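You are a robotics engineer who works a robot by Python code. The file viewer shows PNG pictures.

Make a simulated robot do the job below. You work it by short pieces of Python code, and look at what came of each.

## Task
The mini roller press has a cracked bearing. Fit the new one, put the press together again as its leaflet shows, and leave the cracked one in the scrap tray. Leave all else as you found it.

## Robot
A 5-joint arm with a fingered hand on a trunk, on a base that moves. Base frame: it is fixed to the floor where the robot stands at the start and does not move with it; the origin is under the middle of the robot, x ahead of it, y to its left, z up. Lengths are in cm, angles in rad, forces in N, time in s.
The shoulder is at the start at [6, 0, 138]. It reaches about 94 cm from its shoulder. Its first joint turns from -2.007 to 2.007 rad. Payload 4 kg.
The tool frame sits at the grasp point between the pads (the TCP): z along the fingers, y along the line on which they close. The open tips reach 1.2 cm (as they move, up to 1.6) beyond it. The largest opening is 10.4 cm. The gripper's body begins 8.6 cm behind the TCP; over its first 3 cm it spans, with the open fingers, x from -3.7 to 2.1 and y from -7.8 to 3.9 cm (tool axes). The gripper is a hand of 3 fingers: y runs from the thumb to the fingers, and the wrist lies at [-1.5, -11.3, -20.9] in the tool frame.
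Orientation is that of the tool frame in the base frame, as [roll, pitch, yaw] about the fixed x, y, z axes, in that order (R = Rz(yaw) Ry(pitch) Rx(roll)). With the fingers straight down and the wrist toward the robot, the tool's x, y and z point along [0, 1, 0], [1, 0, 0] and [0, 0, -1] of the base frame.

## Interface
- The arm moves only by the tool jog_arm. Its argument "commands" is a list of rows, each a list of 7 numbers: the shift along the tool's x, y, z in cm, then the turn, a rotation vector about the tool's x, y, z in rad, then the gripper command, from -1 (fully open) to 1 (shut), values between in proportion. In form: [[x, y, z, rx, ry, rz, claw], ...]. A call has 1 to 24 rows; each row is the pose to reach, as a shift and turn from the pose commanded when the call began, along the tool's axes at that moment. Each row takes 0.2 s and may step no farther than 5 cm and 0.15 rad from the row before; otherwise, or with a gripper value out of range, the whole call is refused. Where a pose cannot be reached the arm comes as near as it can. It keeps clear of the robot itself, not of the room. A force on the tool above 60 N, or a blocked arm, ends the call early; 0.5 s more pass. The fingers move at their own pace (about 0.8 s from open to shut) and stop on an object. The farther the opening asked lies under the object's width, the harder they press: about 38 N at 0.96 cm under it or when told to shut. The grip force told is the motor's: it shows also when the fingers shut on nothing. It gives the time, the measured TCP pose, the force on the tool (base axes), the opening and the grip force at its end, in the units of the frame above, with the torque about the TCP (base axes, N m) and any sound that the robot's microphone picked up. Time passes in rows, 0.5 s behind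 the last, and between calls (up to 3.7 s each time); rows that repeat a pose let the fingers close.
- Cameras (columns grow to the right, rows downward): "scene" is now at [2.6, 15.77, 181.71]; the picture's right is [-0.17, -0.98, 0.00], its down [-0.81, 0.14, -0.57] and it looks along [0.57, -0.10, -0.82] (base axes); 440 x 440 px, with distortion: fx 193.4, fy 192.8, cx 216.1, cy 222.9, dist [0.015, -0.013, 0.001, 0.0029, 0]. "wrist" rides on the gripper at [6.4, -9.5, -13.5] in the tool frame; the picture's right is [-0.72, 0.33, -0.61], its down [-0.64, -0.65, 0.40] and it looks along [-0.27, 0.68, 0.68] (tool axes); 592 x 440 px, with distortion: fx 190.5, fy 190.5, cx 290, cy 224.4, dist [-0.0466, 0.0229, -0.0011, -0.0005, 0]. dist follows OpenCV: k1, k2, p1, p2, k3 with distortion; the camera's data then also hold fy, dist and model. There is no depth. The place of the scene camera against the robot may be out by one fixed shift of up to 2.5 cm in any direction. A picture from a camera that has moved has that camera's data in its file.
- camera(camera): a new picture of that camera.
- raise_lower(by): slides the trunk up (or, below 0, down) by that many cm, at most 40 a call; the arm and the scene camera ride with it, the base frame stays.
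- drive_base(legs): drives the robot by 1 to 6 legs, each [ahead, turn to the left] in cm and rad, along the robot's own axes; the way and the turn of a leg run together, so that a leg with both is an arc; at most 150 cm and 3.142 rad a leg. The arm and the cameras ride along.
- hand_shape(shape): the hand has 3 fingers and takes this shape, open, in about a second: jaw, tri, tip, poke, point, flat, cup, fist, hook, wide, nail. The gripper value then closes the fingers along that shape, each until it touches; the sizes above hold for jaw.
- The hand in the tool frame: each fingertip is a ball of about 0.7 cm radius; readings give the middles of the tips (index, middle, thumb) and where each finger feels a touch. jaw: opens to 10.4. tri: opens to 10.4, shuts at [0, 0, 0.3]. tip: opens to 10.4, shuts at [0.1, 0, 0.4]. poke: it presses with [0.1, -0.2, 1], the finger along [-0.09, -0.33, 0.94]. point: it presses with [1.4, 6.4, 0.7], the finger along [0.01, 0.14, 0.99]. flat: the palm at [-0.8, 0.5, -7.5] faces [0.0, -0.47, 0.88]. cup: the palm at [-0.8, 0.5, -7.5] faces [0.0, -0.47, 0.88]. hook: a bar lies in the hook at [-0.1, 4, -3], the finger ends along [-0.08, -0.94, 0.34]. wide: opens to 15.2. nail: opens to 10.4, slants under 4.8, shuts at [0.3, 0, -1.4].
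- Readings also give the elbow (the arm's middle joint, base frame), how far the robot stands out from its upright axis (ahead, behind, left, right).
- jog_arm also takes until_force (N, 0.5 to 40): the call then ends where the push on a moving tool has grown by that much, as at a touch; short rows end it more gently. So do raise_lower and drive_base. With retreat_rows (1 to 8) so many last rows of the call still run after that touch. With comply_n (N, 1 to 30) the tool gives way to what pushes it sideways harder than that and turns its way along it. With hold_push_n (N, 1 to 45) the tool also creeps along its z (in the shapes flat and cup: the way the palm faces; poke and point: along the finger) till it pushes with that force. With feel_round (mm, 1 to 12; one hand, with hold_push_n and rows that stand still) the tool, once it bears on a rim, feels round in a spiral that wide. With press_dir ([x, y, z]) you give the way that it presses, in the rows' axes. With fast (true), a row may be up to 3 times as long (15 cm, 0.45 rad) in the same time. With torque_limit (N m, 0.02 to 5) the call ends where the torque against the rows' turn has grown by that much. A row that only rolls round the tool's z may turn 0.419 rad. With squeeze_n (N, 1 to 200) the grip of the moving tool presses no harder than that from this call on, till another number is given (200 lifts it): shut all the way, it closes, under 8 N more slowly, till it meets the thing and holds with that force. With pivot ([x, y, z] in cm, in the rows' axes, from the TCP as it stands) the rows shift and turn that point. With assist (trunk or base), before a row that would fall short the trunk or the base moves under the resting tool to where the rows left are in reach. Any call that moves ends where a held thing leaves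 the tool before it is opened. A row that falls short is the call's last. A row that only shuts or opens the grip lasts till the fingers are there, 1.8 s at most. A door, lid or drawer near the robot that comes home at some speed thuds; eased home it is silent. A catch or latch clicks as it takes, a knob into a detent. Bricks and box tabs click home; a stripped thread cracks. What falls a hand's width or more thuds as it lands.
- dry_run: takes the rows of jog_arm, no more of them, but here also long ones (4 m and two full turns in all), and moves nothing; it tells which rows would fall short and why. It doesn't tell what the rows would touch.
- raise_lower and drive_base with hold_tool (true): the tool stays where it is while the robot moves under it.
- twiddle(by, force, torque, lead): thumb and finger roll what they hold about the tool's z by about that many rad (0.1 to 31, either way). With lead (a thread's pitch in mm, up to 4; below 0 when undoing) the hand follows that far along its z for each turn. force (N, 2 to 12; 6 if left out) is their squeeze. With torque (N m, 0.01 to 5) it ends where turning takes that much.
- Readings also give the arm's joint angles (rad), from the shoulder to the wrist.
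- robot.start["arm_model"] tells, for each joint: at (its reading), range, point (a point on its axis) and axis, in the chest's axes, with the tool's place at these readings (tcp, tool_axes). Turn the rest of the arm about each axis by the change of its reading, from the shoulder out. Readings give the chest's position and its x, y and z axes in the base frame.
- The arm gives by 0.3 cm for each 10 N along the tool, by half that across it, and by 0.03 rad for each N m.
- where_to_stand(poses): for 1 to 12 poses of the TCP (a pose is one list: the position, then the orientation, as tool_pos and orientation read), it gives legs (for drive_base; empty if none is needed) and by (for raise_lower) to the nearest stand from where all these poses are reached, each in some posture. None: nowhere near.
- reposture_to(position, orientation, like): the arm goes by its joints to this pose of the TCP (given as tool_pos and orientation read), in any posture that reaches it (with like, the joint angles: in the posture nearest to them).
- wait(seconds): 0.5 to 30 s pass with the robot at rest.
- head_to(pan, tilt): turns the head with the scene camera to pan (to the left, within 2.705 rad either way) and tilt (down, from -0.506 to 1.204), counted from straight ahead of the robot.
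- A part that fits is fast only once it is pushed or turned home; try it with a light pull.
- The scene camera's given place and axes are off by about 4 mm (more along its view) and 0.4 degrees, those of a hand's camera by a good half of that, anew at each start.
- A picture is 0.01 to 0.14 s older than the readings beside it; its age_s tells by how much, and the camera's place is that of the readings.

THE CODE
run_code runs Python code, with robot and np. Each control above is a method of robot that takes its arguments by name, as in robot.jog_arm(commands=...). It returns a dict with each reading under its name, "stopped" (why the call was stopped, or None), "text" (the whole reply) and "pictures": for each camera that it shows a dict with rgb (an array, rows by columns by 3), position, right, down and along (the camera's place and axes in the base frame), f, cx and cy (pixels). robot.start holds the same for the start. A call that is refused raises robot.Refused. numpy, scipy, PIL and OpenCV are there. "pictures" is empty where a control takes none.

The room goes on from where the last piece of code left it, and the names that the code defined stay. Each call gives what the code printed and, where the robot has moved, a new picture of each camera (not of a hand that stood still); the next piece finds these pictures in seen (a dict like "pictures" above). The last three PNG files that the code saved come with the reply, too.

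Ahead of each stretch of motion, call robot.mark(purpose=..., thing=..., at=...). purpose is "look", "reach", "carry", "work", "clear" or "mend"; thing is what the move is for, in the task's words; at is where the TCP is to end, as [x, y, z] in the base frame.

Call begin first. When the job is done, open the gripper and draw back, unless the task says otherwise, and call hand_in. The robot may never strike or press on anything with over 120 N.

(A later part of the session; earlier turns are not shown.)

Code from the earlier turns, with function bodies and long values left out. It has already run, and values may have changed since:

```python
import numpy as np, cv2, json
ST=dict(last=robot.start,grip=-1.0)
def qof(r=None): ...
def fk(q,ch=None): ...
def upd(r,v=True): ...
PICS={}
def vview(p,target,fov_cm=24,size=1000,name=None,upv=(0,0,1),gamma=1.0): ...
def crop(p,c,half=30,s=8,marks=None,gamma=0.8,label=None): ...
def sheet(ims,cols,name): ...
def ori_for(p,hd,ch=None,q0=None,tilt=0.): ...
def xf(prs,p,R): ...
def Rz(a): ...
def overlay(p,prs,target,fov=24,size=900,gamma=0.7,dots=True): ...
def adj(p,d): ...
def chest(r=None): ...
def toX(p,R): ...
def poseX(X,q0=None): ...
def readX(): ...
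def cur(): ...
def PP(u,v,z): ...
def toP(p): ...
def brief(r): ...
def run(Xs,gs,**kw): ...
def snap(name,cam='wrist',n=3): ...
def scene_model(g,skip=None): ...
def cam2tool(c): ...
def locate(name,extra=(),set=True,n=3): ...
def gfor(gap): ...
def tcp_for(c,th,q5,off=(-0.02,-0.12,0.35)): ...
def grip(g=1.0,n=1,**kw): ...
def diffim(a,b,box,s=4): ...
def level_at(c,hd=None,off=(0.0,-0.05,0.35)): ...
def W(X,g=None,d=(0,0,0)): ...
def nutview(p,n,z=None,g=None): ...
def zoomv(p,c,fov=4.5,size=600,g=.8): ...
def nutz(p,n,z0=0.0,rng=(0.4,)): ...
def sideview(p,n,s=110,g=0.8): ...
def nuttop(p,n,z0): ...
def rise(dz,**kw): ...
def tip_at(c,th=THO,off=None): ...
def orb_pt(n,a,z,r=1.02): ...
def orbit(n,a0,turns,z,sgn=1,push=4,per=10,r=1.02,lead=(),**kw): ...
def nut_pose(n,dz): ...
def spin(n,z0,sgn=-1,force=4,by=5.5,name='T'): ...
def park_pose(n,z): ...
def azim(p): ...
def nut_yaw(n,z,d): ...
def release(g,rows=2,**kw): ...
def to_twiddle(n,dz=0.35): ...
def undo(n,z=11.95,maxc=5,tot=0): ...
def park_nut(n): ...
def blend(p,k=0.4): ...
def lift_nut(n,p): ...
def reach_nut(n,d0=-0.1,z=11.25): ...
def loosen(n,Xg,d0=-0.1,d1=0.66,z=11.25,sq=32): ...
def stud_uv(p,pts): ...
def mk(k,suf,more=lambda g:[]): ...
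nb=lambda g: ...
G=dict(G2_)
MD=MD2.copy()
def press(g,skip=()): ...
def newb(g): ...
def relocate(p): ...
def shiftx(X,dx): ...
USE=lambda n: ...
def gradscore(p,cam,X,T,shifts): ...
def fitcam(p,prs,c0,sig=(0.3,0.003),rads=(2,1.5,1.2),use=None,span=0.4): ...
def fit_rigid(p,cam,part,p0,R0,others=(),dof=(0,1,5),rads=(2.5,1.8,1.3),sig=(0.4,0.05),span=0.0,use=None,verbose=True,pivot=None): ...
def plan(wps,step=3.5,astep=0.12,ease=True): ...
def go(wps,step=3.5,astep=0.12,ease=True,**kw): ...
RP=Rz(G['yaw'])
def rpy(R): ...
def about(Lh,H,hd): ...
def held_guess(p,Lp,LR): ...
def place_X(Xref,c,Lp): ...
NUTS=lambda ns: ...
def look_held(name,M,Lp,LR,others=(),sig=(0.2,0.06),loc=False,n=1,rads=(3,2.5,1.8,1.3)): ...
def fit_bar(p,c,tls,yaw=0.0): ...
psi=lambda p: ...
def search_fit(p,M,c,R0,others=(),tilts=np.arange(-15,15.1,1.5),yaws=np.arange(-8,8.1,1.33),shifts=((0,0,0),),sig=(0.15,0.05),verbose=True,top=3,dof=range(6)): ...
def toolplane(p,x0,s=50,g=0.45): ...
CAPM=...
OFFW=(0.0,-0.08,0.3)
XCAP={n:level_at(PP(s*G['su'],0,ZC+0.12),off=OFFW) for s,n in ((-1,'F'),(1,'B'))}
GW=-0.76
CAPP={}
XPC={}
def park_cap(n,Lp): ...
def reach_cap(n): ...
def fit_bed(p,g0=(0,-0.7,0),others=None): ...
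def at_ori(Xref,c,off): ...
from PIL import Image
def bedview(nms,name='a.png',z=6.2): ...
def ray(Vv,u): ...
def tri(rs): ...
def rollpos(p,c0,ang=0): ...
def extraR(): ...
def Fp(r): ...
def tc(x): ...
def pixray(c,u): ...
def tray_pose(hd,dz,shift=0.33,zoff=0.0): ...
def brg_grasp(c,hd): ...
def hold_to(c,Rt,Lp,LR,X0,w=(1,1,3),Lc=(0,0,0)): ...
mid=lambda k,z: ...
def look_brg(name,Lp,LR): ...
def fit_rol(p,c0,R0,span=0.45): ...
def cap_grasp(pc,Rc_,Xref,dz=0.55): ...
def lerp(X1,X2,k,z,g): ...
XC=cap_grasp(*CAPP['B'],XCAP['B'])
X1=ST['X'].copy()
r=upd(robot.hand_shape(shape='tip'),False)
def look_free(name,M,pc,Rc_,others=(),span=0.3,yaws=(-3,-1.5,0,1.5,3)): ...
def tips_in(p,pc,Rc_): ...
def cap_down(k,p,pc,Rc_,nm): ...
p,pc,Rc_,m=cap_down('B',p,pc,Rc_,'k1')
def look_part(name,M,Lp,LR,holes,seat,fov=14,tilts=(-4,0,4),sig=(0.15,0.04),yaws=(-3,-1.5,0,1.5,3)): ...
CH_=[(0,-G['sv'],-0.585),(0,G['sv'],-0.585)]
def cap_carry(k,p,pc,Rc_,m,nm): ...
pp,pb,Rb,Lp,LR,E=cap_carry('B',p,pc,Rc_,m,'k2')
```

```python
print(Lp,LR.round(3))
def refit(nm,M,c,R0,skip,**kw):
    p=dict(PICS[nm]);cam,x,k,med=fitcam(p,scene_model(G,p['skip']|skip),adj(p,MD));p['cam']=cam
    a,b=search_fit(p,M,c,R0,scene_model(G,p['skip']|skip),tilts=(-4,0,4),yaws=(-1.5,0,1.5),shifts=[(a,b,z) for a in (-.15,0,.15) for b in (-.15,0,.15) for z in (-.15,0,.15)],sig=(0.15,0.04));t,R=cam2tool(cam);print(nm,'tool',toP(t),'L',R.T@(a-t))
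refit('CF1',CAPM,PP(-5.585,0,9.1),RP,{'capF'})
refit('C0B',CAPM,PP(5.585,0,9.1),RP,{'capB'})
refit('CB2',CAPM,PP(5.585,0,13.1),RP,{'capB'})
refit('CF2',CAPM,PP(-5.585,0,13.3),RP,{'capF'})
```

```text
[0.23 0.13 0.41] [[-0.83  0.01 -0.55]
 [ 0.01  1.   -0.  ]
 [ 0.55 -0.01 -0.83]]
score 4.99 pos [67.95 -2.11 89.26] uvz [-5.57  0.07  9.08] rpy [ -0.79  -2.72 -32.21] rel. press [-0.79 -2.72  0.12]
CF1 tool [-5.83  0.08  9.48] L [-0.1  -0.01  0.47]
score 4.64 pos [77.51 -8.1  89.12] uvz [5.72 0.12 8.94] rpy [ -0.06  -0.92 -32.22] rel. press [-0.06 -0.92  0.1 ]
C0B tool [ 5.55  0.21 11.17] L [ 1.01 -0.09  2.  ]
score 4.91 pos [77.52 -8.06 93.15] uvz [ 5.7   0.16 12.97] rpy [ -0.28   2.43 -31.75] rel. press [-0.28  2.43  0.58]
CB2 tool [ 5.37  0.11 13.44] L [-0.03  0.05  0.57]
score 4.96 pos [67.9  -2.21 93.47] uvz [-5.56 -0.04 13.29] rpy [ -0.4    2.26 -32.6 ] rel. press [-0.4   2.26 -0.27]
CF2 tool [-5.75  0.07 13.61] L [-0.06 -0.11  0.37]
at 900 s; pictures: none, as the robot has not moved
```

```python
def turn_about(X,Lp,dyaw,d=(0,0,0)):
    """yaw the held part by dyaw about its middle (by the hand's heading), and shift it by d (press axes)"""
    t,R=poseX(X);c=t+R@Lp+RP@np.array(d,float);hd=np.arctan2(R[1,1],R[0,1])+dyaw;p_=c.copy()
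    for _ in range(3):
        th,q5,ok,ph,q=ori_for(p_,hd,q0=qof(),tilt=np.arcsin(R[2,1]));p_=c-fk(q)[1]@Lp
    return np.r_[p_,th,q5]
X0=turn_about(ST['X'],Lp,np.radians(1.4),(0.36,-0.03,0))
r=run([X0+np.r_[0,0,-d,0,0] for d in (0.1,0.3,0.35,0.35)],[1]*4)
pp,pb,Rb,Lp,LR,E=look_part('k3',CAPM,Lp,LR,CH_,[(G['su'],-G['sv']),(G['su'],G['sv'])])
```

```text
t 901.2 stop None | uvz [ 5.9   0.   13.51] F [0.5, 0.2, 0.5] T [-0.02, -0.02, -0.04] gap 7.77 grip 7.9 tips [0.06, 4.48, 0.59] [-0.03, -4.46, 0.24]
    {'touch': [[0.0, 4.13, 0.48], None, [0.0, -3.9, 0.37]], "joints allow a turn about the tool's z of": [0.0, 0.0]}
locate n 403 med 0.39 uvz [ 5.69  0.05 13.51] vs plan [-0.14  0.1   0.09] [-2.83 -4.13] vs reading [-0.21  0.05 -0.  ] cam corr [-0.19 -0.1  -0.13] [-3.76  2.62 -6.27]
score 4.66 pos [77.56 -8.   93.22] uvz [ 5.7   0.23 13.04] rpy [  1.56   1.05 -31.38] rel. press [1.56 1.05 0.94]
holes [array([ 0.15,  0.25, 12.38]), array([ 0.06,  0.24, 12.53])]
at 901 s; pictures: scene, wrist, a.png
```

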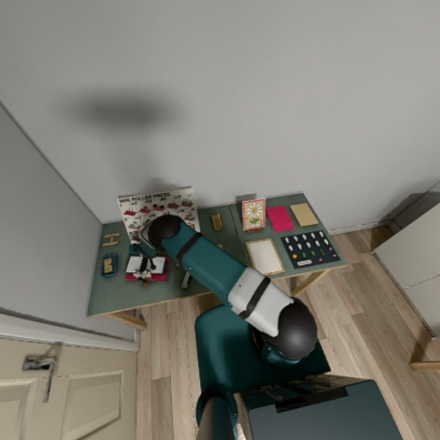

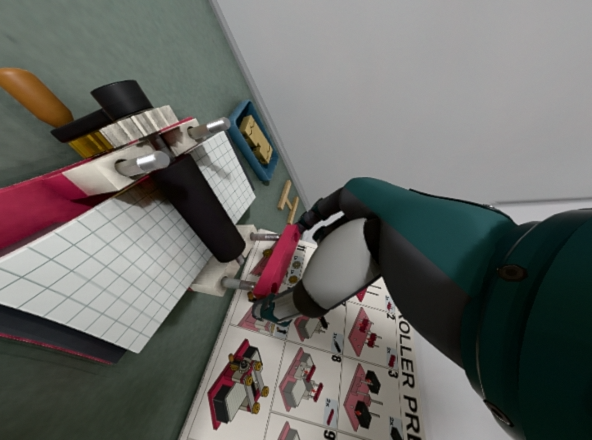

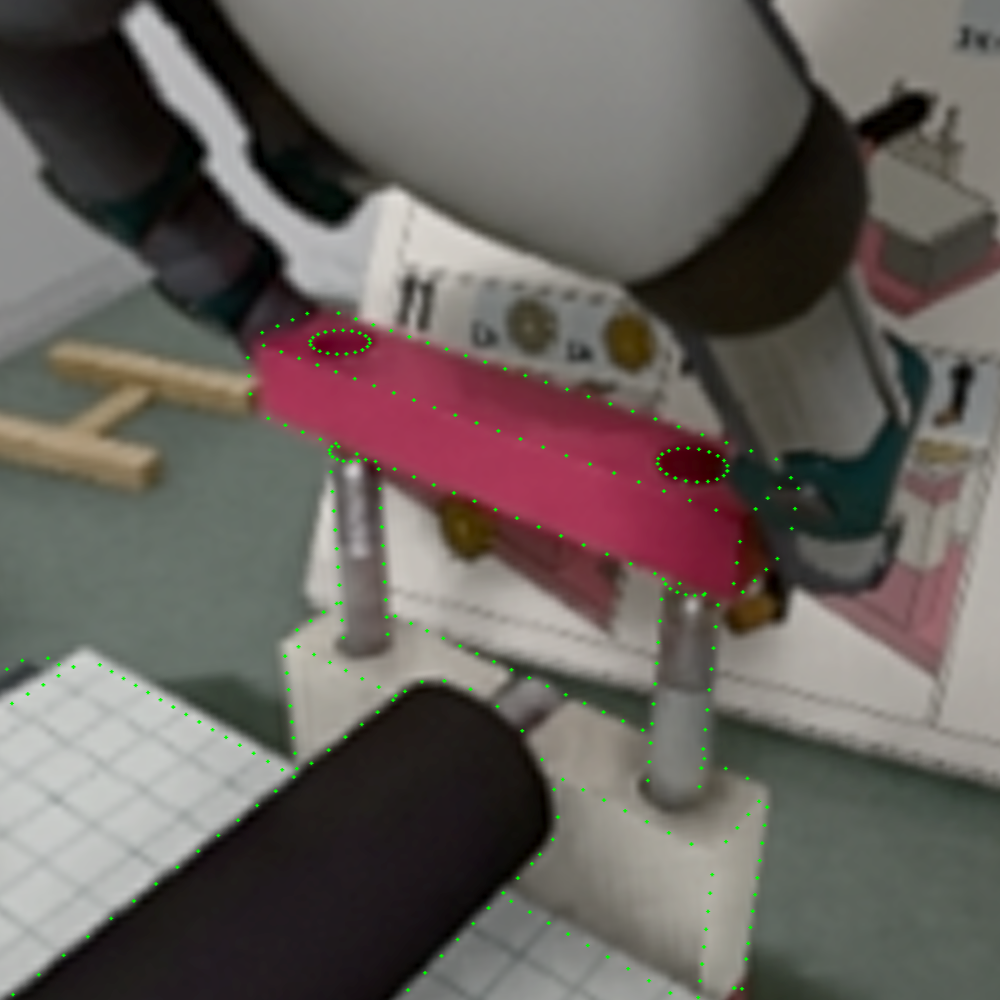

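```python
X0=ST['X']+np.r_[RP@np.array([0.0,-0.08,0]),0,0]
Xs=[X0+np.r_[0,0,-d,0,0] for d in (0.1,0.3,0.5,0.7,0.9,1.15,1.45,1.8,1.8,1.8)]
r=run(Xs,[1]*len(Xs),until_force=3);print(Fp(r))
pp,pb,Rb,Lp,LR,E=look_part('k4',CAPM,Lp,LR,CH_,[(G['su'],-G['sv']),(G['su'],G['sv'])])
```

```text
t 903.4 stop None | uvz [ 5.86 -0.02 11.63] F [-1.0, -0.4, -0.5] T [0.0, 0.02, 0.0] gap 7.77 grip 7.3 tips [0.06, 4.48, 0.59] [-0.03, -4.46, 0.24]
    {'mean force': [-0.52, -0.91, -0.27], 'touch': [[0.02, 4.08, 0.48], None, [0.01, -3.97, 0.29]], "joints allow a turn about the tool's z of": [0.0, 0.0]}
[ 0.05 -1.05 -0.27]
locate n 357 med 0.37 uvz [ 5.71  0.05 11.59] vs plan [-0.12  0.17 -0.03] [-1.85 -2.46] vs reading [-0.16  0.06 -0.04] cam corr [-0.31  0.05  0.02] [ 1.17  3.22 -1.41]
score 4.22 pos [77.47 -8.18 91.29] uvz [ 5.73  0.03 11.11] rpy [  2.54   3.54 -29.36] rel. press [2.54 3.54 2.96]
holes [array([ 0.25,  0.06, 10.4 ]), array([-0.03,  0.04, 10.65])]
at 905 s; pictures: scene, wrist, a.png
```

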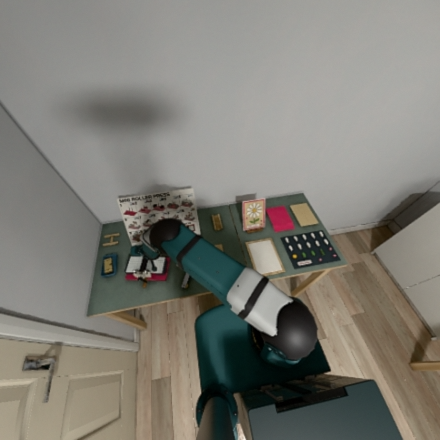

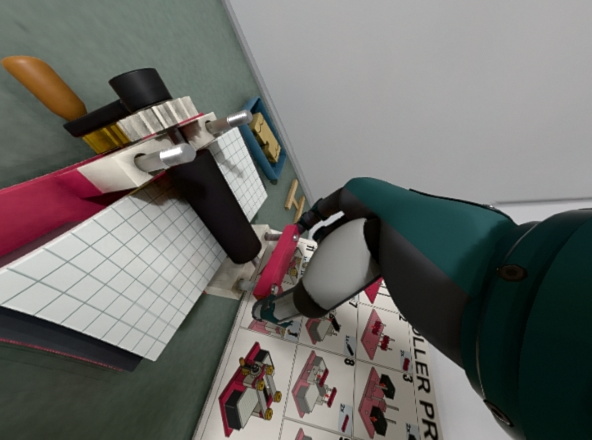

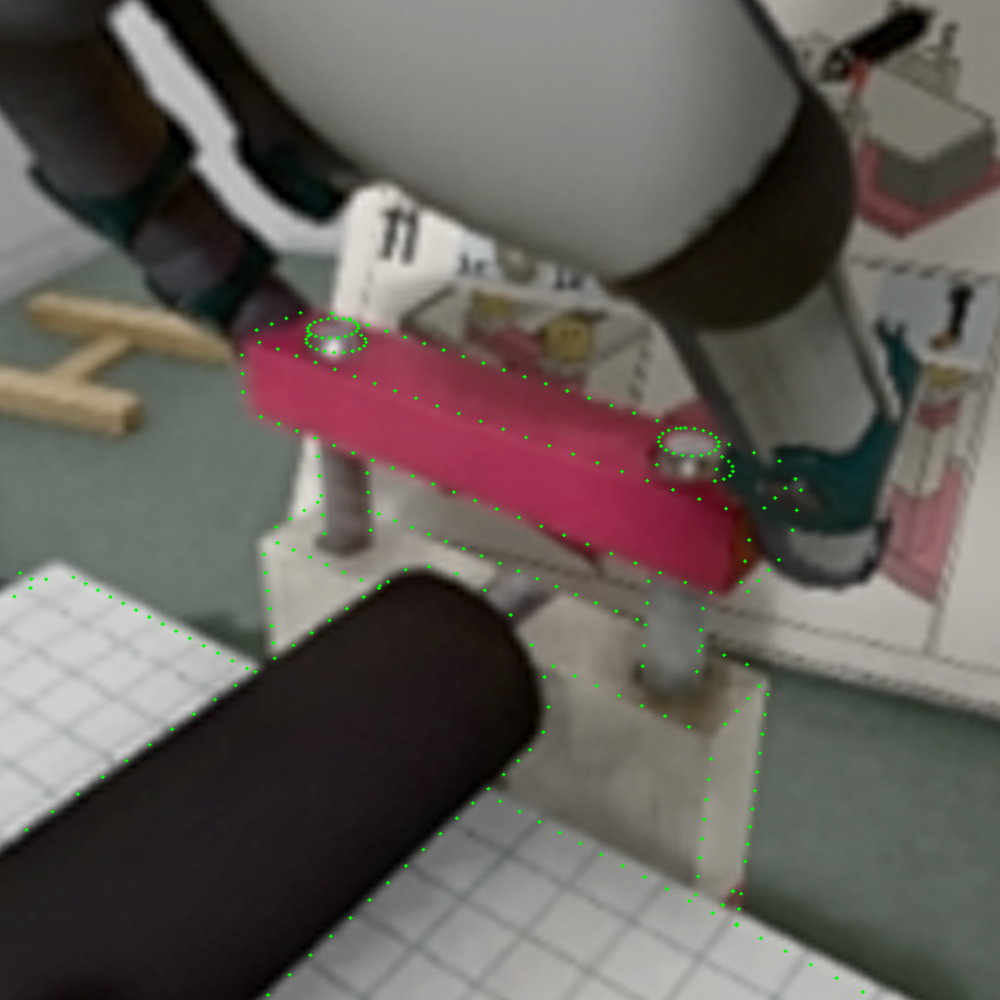

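```python
X0=ST['X']+np.r_[RP@np.array([0.0,-0.04,0]),0,0]
Xs=[X0+np.r_[0,0,-d,0,0] for d in (0.4,0.9,1.3,1.6,1.85,2.05,2.2,2.35,2.5)]
r=run(Xs,[1]*len(Xs),until_force=4);print(Fp(r))
pp,pb,Rb,Lp,LR,E=look_part('k5',CAPM,Lp,LR,CH_,[(G['su'],-G['sv']),(G['su'],G['sv'])])
```

```text
t 910.5 stop stopped in row 3: the force on the tool changed by as much as was asked; the commanded pose now lies on the row's line, as far along as the tool got | uvz [ 5.87  0.07 11.57] F [-0.2, -0.2, -0.1] T [0.04, -0.03, 0.01] gap 7.94 grip 8.0 tips [0.06, 4.48, 0.59] [0.13, -4.45, 0.28]
    {'touch': [[-0.01, 4.11, 0.38], None, [0.15, -3.88, 0.3]], "joints allow a turn about the tool's z of": [0.0, 0.0], 'stopped in row 3': "the force on the tool changed by as much as was asked; the commanded pose now lies on the row's line, as far along as the tool got"}
[-0.06 -0.28 -0.1 ]
locate n 351 med 0.36 uvz [ 5.77 -0.03 11.37] vs plan [-0.1 -0.1 -0.2] [ 3.71 -1.24] vs reading [-0.1 -0.1 -0.2] cam corr [-0.09 -0.06  0.03] [ 4.96 -0.99 -0.47]
score 4.11 pos [77.46 -8.29 91.18] uvz [ 5.78 -0.07 11.  ] rpy [  2.33   3.56 -29.4 ] rel. press [2.33 3.56 2.93]
holes [array([ 0.3 , -0.05, 10.3 ]), array([ 0.02, -0.06, 10.53])]
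at 912 s; pictures: scene, wrist, a.png
```

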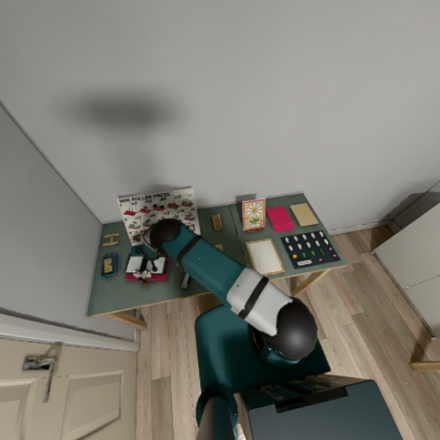

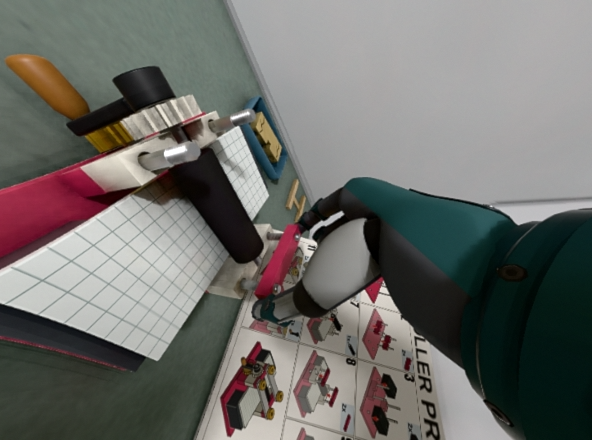

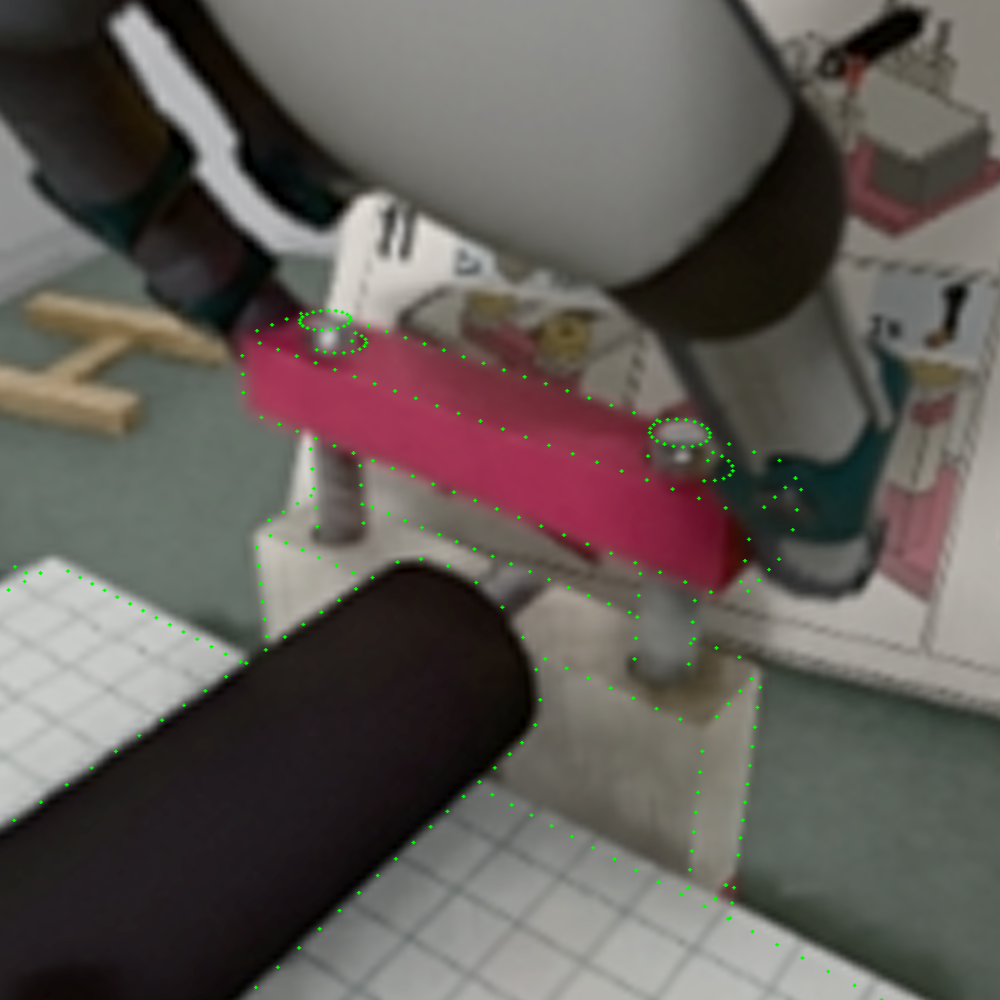

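```python
blend(pp,0.5)
X0=ST['X']+np.r_[RP@np.array([0.0,0.03,0]),0,0]
Xs=[X0+np.r_[0,0,-d,0,0] for d in (0.1,0.2,0.3,0.4,0.5,0.5,0.5,0.5)]
r=run(Xs,[1]*len(Xs),until_force=6,squeeze_n=5);print(Fp(r),RP.T@np.array(r['wrist_torque']),r['fingertips'])
pp,pb,Rb,Lp,LR,E=look_part('k6',CAPM,Lp,LR,CH_,[(G['su'],-G['sv']),(G['su'],G['sv'])])
```

```text
t 918.4 stop None | uvz [ 5.79  0.07 11.21] F [0.5, 0.5, 3.9] T [0.02, -0.03, 0.03] gap 7.76 grip 5.5 tips [-0.04, 4.6, 0.41] [-0.08, -4.47, 0.28]
    {'mean force': [-0.71, -0.13, 3.19], 'touch': [[0.01, 4.17, 0.33], None, [-0.09, -3.86, 0.3]], "joints allow a turn about the tool's z of": [0.0, 0.0]}
[-0.53 -0.49  3.19] [ 0.03 -0.01  0.03] [[-0.04, 4.6, 0.41], [-0.91, -0.39, -5.65], [-0.08, -4.47, 0.28]]
locate n 364 med 0.38 uvz [ 5.75  0.04 11.07] vs plan [-0.06 -0.01  0.1 ] [-0.57  0.12] vs reading [-0.03 -0.03 -0.14] cam corr [-0.11 -0.01  0.  ] [ 3.27 -0.54 -1.41]
score 4.33 pos [77.65 -8.15 91.12] uvz [ 5.86  0.15 10.94] rpy [  2.88   4.98 -26.97] rel. press [2.88 4.98 5.36]
holes [array([ 0.48,  0.19, 10.22]), array([-0.03,  0.16, 10.51])]
at 920 s; pictures: scene, wrist, a.png
```

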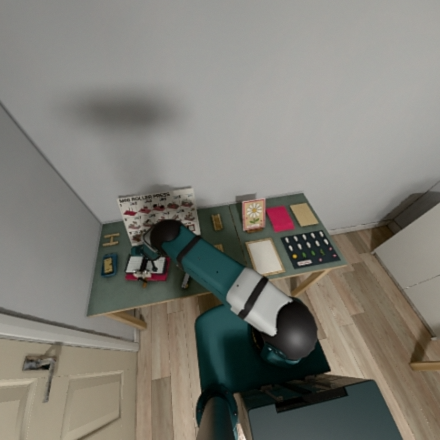

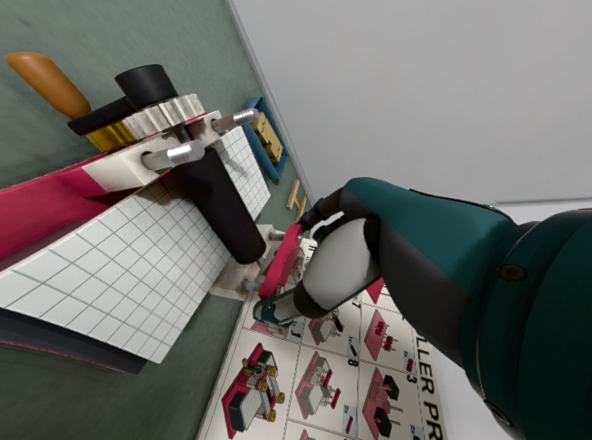

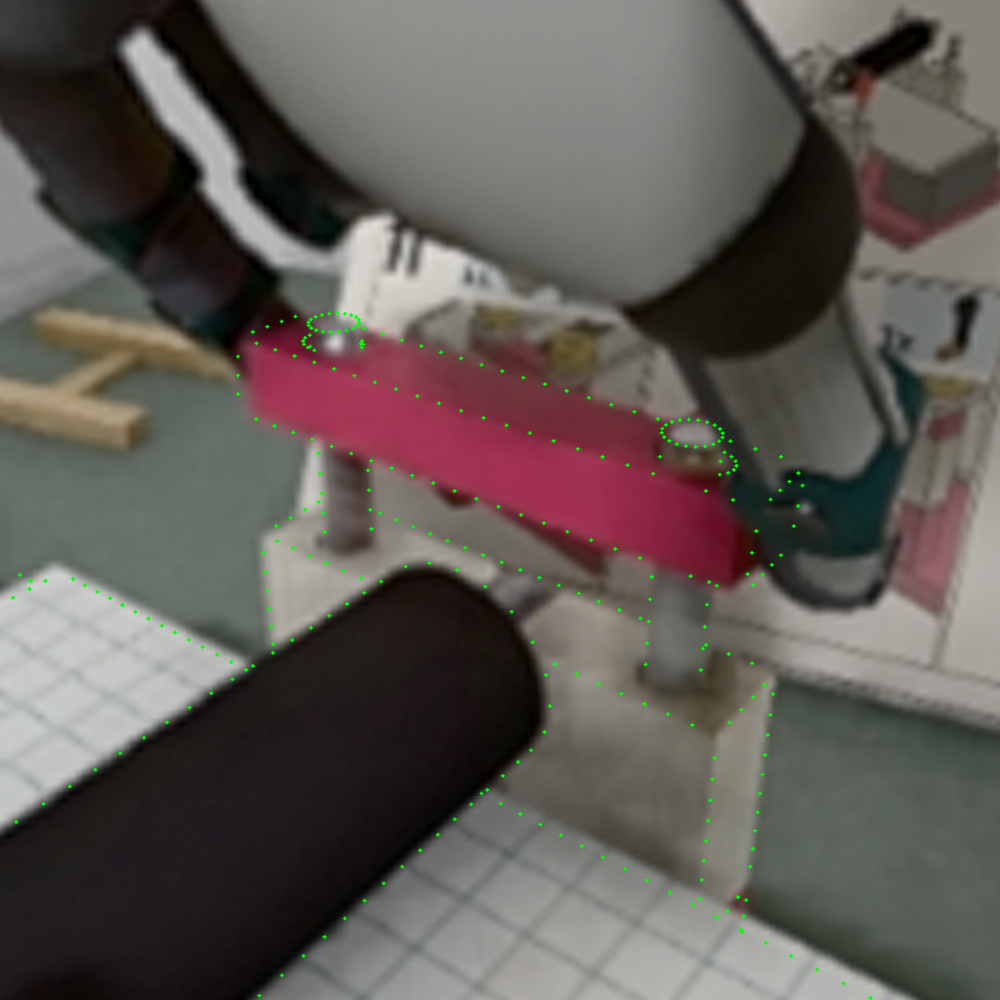

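```python
ims=[]
for nm in ('k3','k4','k5','k6'):
    p=PICS[nm];c=dict(p['cam']);c['rgb']=p['rgb'];ims.append(overlay(c,scene_model(G)+xf(CAPM,PP(5.585,0,11.0),RP),PP(5.585,0,10.8),10,700,gamma=0.7))
sheet(ims,2,'a.png')
ims=[]
for nm,tg in (('c0',(-5.585,-2.9,10.3)),('c1',(-5.585,-2.9,10.3)),('k5',(-5.585,-2.9,10.3)),('c3',(-5.585,2.9,10.3))):
    p=PICS[nm];c=dict(p['cam']);c['rgb']=p['rgb'];ims.append(vview(c,PP(*tg),3.5,500,None,gamma=0.8)['rgb'])
sheet(ims,2,'b.png')
```

```text
at 920 s; pictures: a.png, b.png
```

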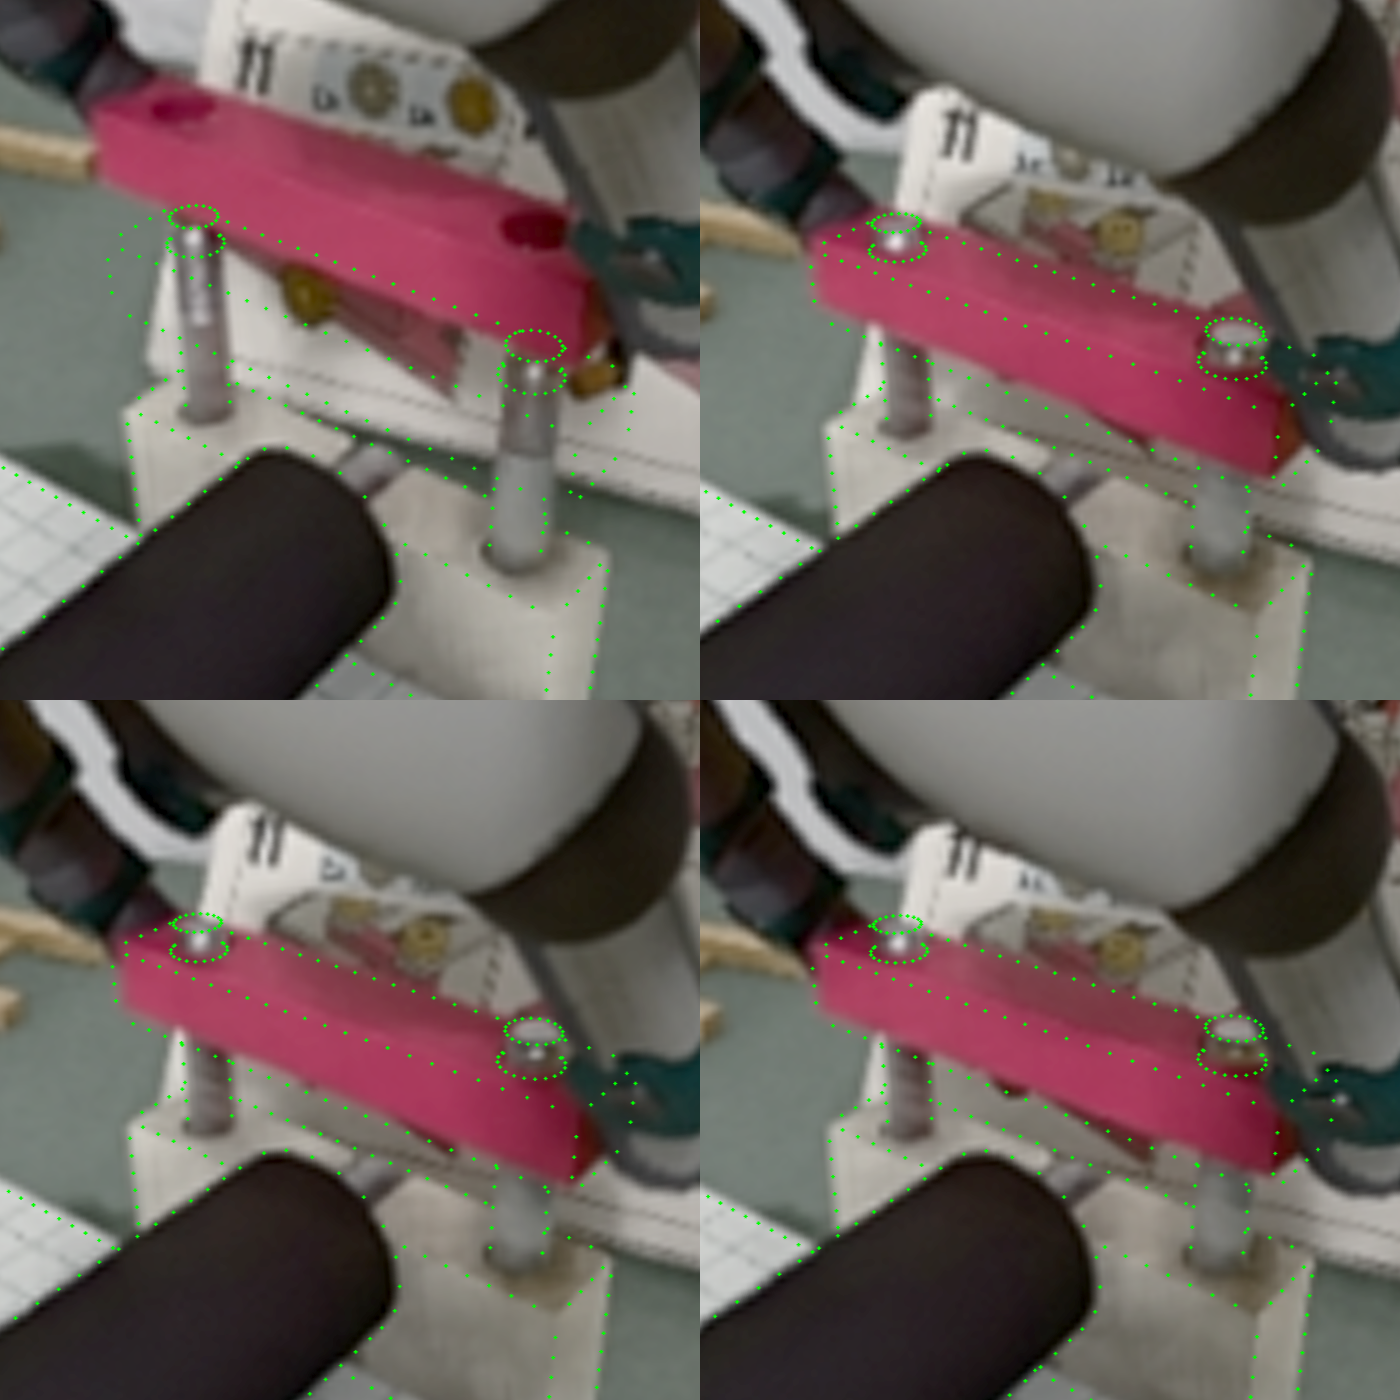

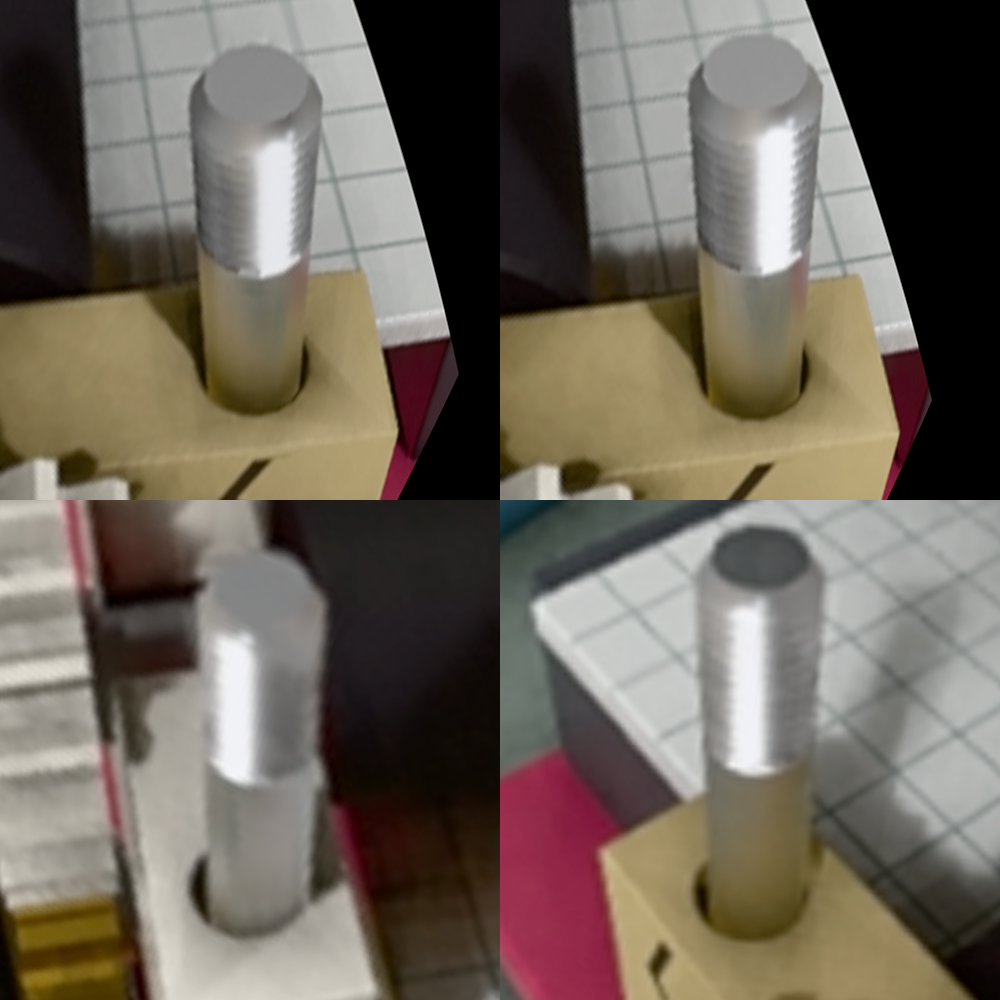

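```python
robot.mark(purpose='mend',thing='cap',at=list(XCAP['B'][:3]))
X0=ST['X']+np.r_[RP@np.array([-0.06,-0.03,0.55]),0,0]
r=run([X0-np.r_[0,0,0.25,0,0],X0,X0,X0],[1]*4,squeeze_n=7);print(Fp(r),RP.T@np.array(r['wrist_torque']))
Xs=[X0+np.r_[0,0,-d,0,0] for d in (0.3,0.65,1.0,1.35,1.6,1.85)]
r=run(Xs,[1]*len(Xs),until_force=4);print(Fp(r),r['fingertips'])
pp=locate('k7',set=False);c=dict(pp['cam']);c['rgb']=pp['rgb']
Image.fromarray(overlay(c,scene_model(G)+xf(CAPM,PP(5.585,0,9.1),RP),PP(5.585,0,10),11,900,gamma=0.7)).save('a.png')
```

```text
t 921.9 stop None | uvz [ 5.91 -0.15 11.53] F [-0.4, 0.2, -0.8] T [0.0, -0.02, 0.0] gap 7.47 grip 6.6 tips [-0.04, 4.6, 0.41] [0.13, -4.49, 0.35]
    {'mean force': [-0.07, -0.29, -0.35], 'touch': [[0.02, 4.03, 0.45], None, [0.12, -3.88, 0.3]], "joints allow a turn about the tool's z of": [0.0, 0.0]}
[ 0.1  -0.28 -0.35] [ 0.01 -0.02  0.  ]
t 923.5 stop stopped in row 4: the force on the tool changed by as much as was asked; the commanded pose now lies on the row's line, as far along as the tool got | uvz [ 5.85  0.02 11.19] F [0.2, -0.4, -0.2] T [-0.01, 0.02, 0.0] gap 7.42 grip 7.2 tips [-0.04, 4.6, 0.41] [0.01, -4.49, 0.33]
    {'touch': [[0.02, 4.09, 0.35], None, [0.05, -3.89, 0.3]], "joints allow a turn about the tool's z of": [0.0, 0.0], 'stopped in row 4': "the force on the tool changed by as much as was asked; the commanded pose now lies on the row's line, as far along as the tool got"}
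[ 0.38 -0.23 -0.2 ] [[-0.04, 4.6, 0.41], [-0.89, -0.35, -5.8], [0.01, -4.49, 0.33]]
locate n 349 med 0.39 uvz [ 5.75 -0.07 11.04] vs plan [-0.1  -0.09 -0.15] [-0.84 -0.49] vs reading [-0.1  -0.09 -0.15] cam corr [-0.18 -0.01 -0.06] [-0.41  1.01 -0.89]
at 924 s; pictures: scene, wrist, a.png
```

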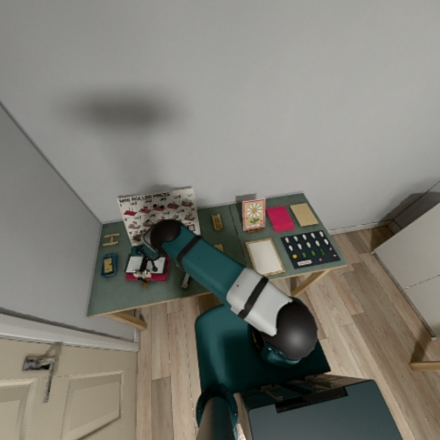

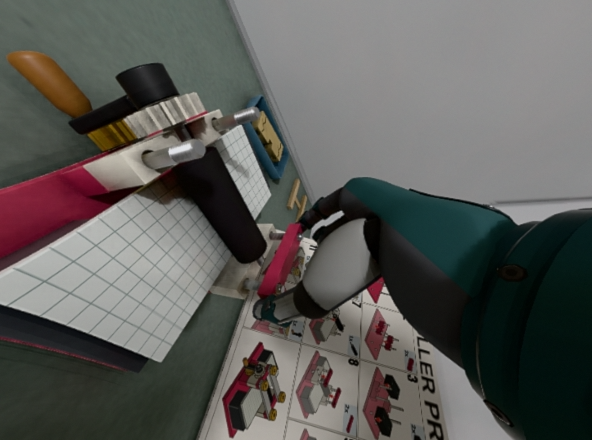

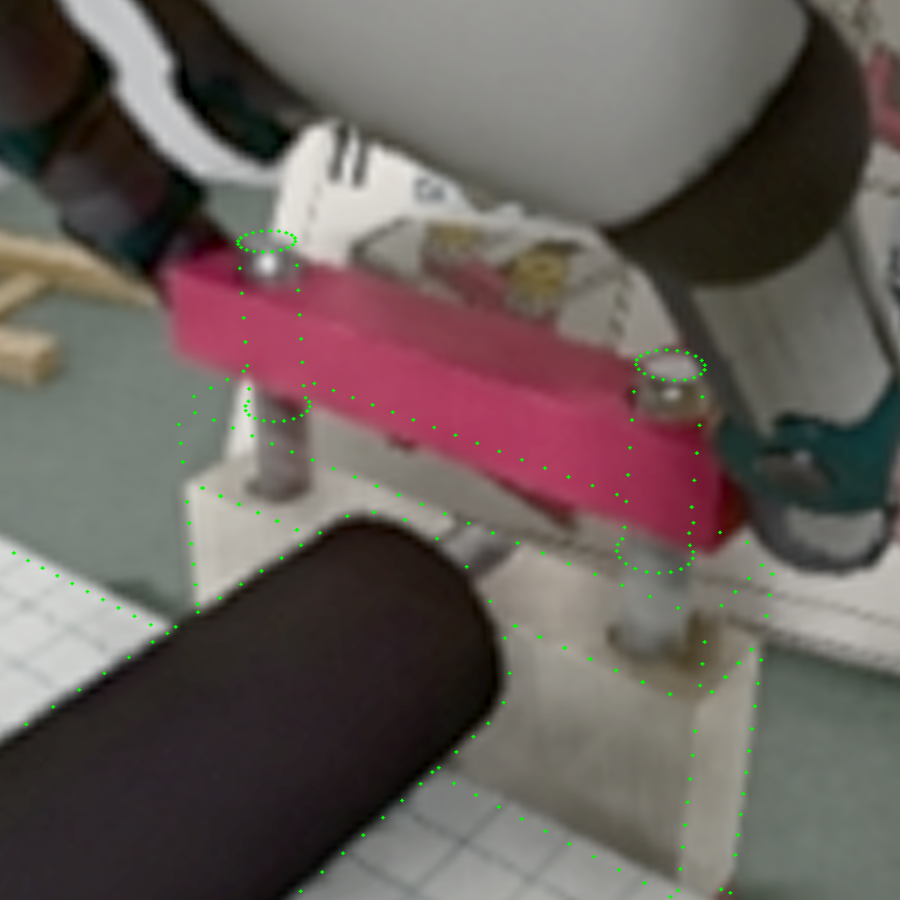

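```python
CB=[CAPM[0]]
def thumb_prims(p):
    t,R=p['loc'];o=[]
    for tp,sg in ((p['tips'][2],-1),):
        o.append(dict(t='c',c=t+R@(np.array(tp)+[0,0.0,-2.3]),r=1.0,hl=3.0,R=R,name='thumb',hole=False))
    return o
for nm in ('k2','k3','k4','k5','k6','k7','CB2','C0B'):
    p=dict(PICS[nm])
    if nm in('CB2','C0B'):
        p['cam']=fitcam(p,scene_model(G,p['skip']|{'capB'}),adj(p,MD))[0];p['loc']=cam2tool(p['cam'])
    t,R=p['loc'];z={'C0B':9.1,'k6':11.0,'k7':11.0}.get(nm,toP(t)[2]-0.5)
    oth=scene_model(G,p['skip']|{'capB'})+(thumb_prims(p) if nm!='C0B' else [])
    c0_=PP(5.65 if nm!='k2' else 5.35,0.1,z)
    a,b=fit_rigid(p,p['cam'],CB,c0_,RP,oth,dof=range(6),rads=(2.2,1.6,1.2),sig=(0.15,0.15,0.15,0.03,0.06,0.008),verbose=False)
    print(nm,toP(a),rpy(b),'in hand',R.T@(a-t))
ims=[crop(PICS[nm],(275,265),45,7,label=nm) for nm in ('k3','k4','k6','k7')]
sheet(ims,2,'a.png')
```

```text
k2 [ 5.38  0.16 13.24] [ 1.56  2.3  -0.09] in hand [0.22 0.18 0.44]
k3 [ 5.72  0.03 13.03] [ 0.85  0.89 -0.03] in hand [ 0.23 -0.03  0.42]
k4 [ 5.72  0.12 11.12] [ 0.3   2.11 -0.04] in hand [0.24 0.07 0.41]
k5 [ 5.79  0.1  10.99] [ 0.41  2.45 -0.05] in hand [0.18 0.13 0.33]
k6 [ 5.73  0.1  11.04] [-0.58  3.71 -0.05] in hand [0.04 0.06 0.02]
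k7 [ 5.69  0.1  10.94] [-0.17  3.54 -0.06] in hand [0.11 0.16 0.05]
CB2 [ 5.67  0.1  12.99] [-0.81  1.92 -0.02] in hand [-0.02 -0.01  0.54]
C0B [5.68 0.09 8.97] [-0.1  -0.64 -0.11] in hand [ 1.03 -0.12  1.96]
at 924 s; pictures: a.png
```

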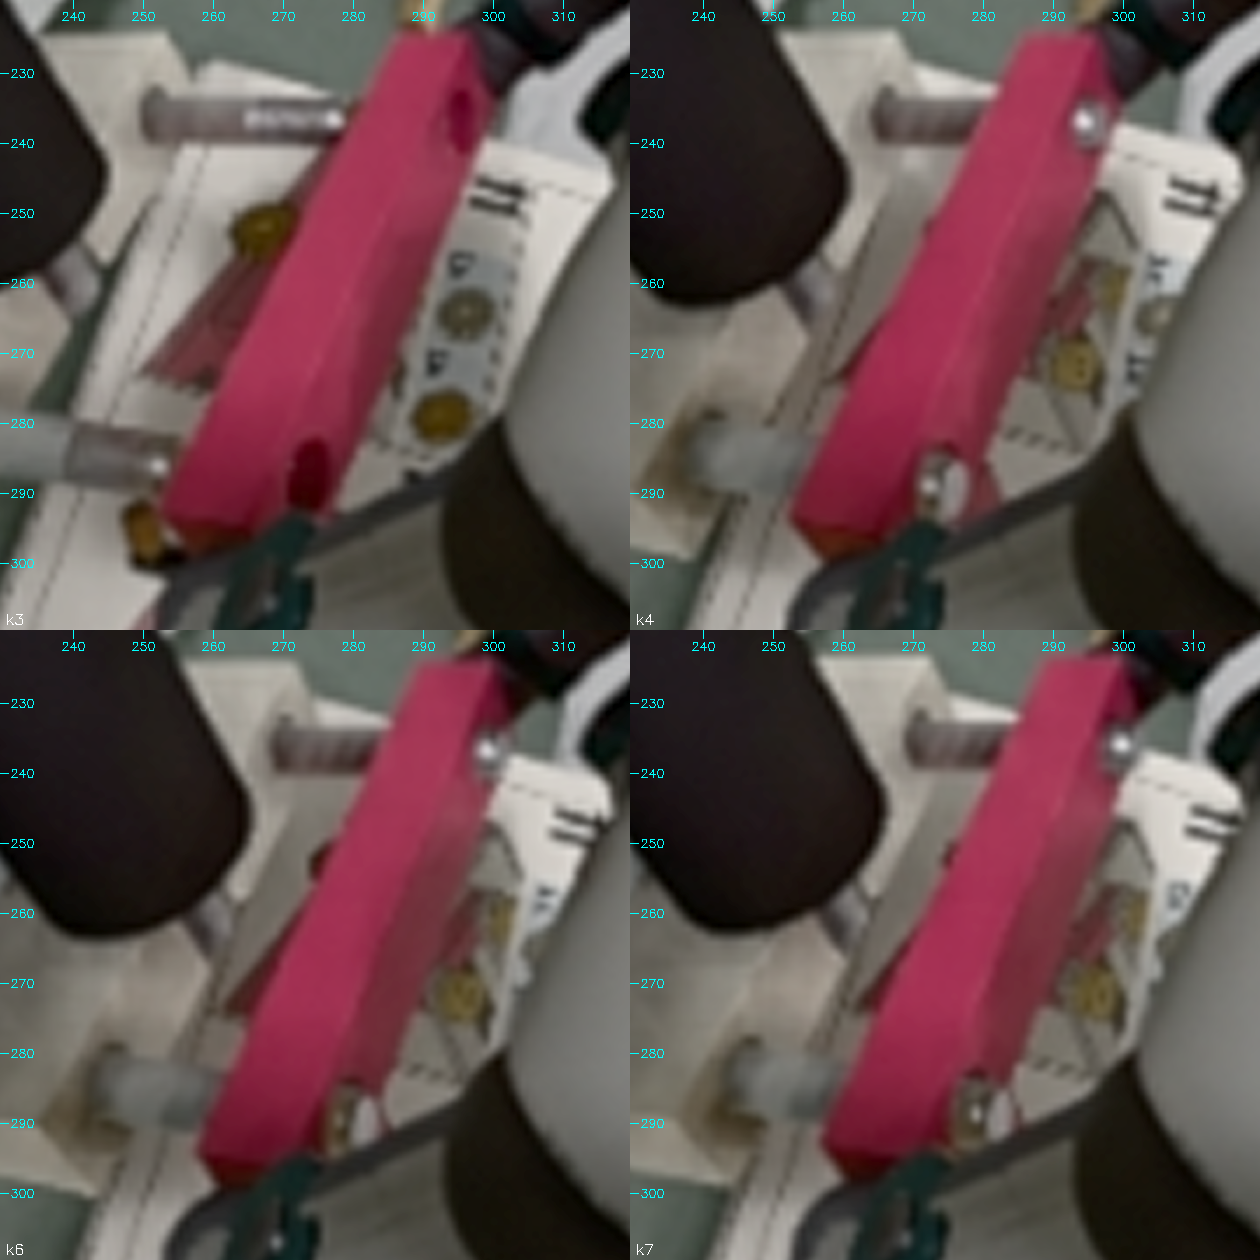

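```python
def down_dir(): return [float(a) for a in poseX(ST['X'])[1].T@np.array([0,0,-1.])]
robot.mark(purpose='work',thing='cap',at=list(XCAP['B'][:3]))
r=grip(1,1,squeeze_n=15)
r=upd(robot.jog_arm(commands=[[0,0,0,0,0,0,1]]*6,hold_push_n=4,feel_round=2,press_dir=down_dir()),False);ST['X']=readX();print(r['text'])
pp=locate('k8',set=False);c=dict(pp['cam']);c['rgb']=pp['rgb']
Image.fromarray(overlay(c,scene_model(G)+xf(CAPM,PP(5.585,0,9.1),RP),PP(5.585,0,10),11,900,gamma=0.7)).save('a.png')
```

```text
t 924.4 stop None | uvz [ 6.  -0.1 11.1] F [1.0, 0.6, -0.7] T [-0.05, 0.0, -0.01] gap 7.61 grip 15.1 tips [0.13, 4.51, 0.41] [0.01, -4.35, 0.32]
    {'mean force': [-0.07, 0.16, -0.5], 'touch': [[0.06, 4.08, 0.37], None, [-0.01, -3.96, 0.32]], "joints allow a turn about the tool's z of": [0.0, 0.0]}
clock: 943.4
tool_pos: [77.47, -8.32, 89.45]
orientation: [3.113, 0.567, 2.56]
contact_force: [-0.8, -0.1, 1.4]
mean force: [-0.73, -0.43, 1.48]
wrist_torque: [-0.01, -0.06, 0.04]
finger_gap: 7.6
finger_force: 15.0
shape: tip
fingertips: [[0.05, 4.45, 0.46], [-0.84, -0.18, -5.84], [0.01, -4.35, 0.32]]
touch: [[0.04, 4.12, 0.35], [-1.06, 2.83, -2.27], [0.05, -3.89, 0.24]]
joint angles: [-0.756, 1.442, 0.0, 1.278, 0.0, -0.428, -0.796]
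elbow: [46.01, -19.72, 138.41]
out of reach, approached as far as the arm can: row 6 (row 6: the arm can't take that pose from this posture; short by 0.0 cm and 0.0 rad)
joints allow a turn about the tool's z of: [0.0, 0.0]
the tool went since the first touch: [-0.01, 0.05, -0.05]
trunk travel left (down, up): [-89.1, 9.9]
robot x, y, heading: [9.26, -30.84, -0.364]
stands out: [58.4, 28.6, 51.3, 32.6]
chest position: [8.97, -30.85, 137.67]
chest axes: [[0.9357, -0.3528, 0.0002], [0.3528, 0.9357, -0.0001], [-0.0001, 0.0001, 1.0]]
head pan, tilt: [-0.175, 0.958]
locate n 292 med 0.43 uvz [ 5.67 -0.08  9.19] vs plan [-0.13  0.01 -0.08] [0.82 1.15] vs reading [-0.13  0.01 -0.08] cam corr [-0.04 -0.1  -0.01] [7.58 0.56 0.79]
at 944 s; pictures: scene, wrist, a.png
```

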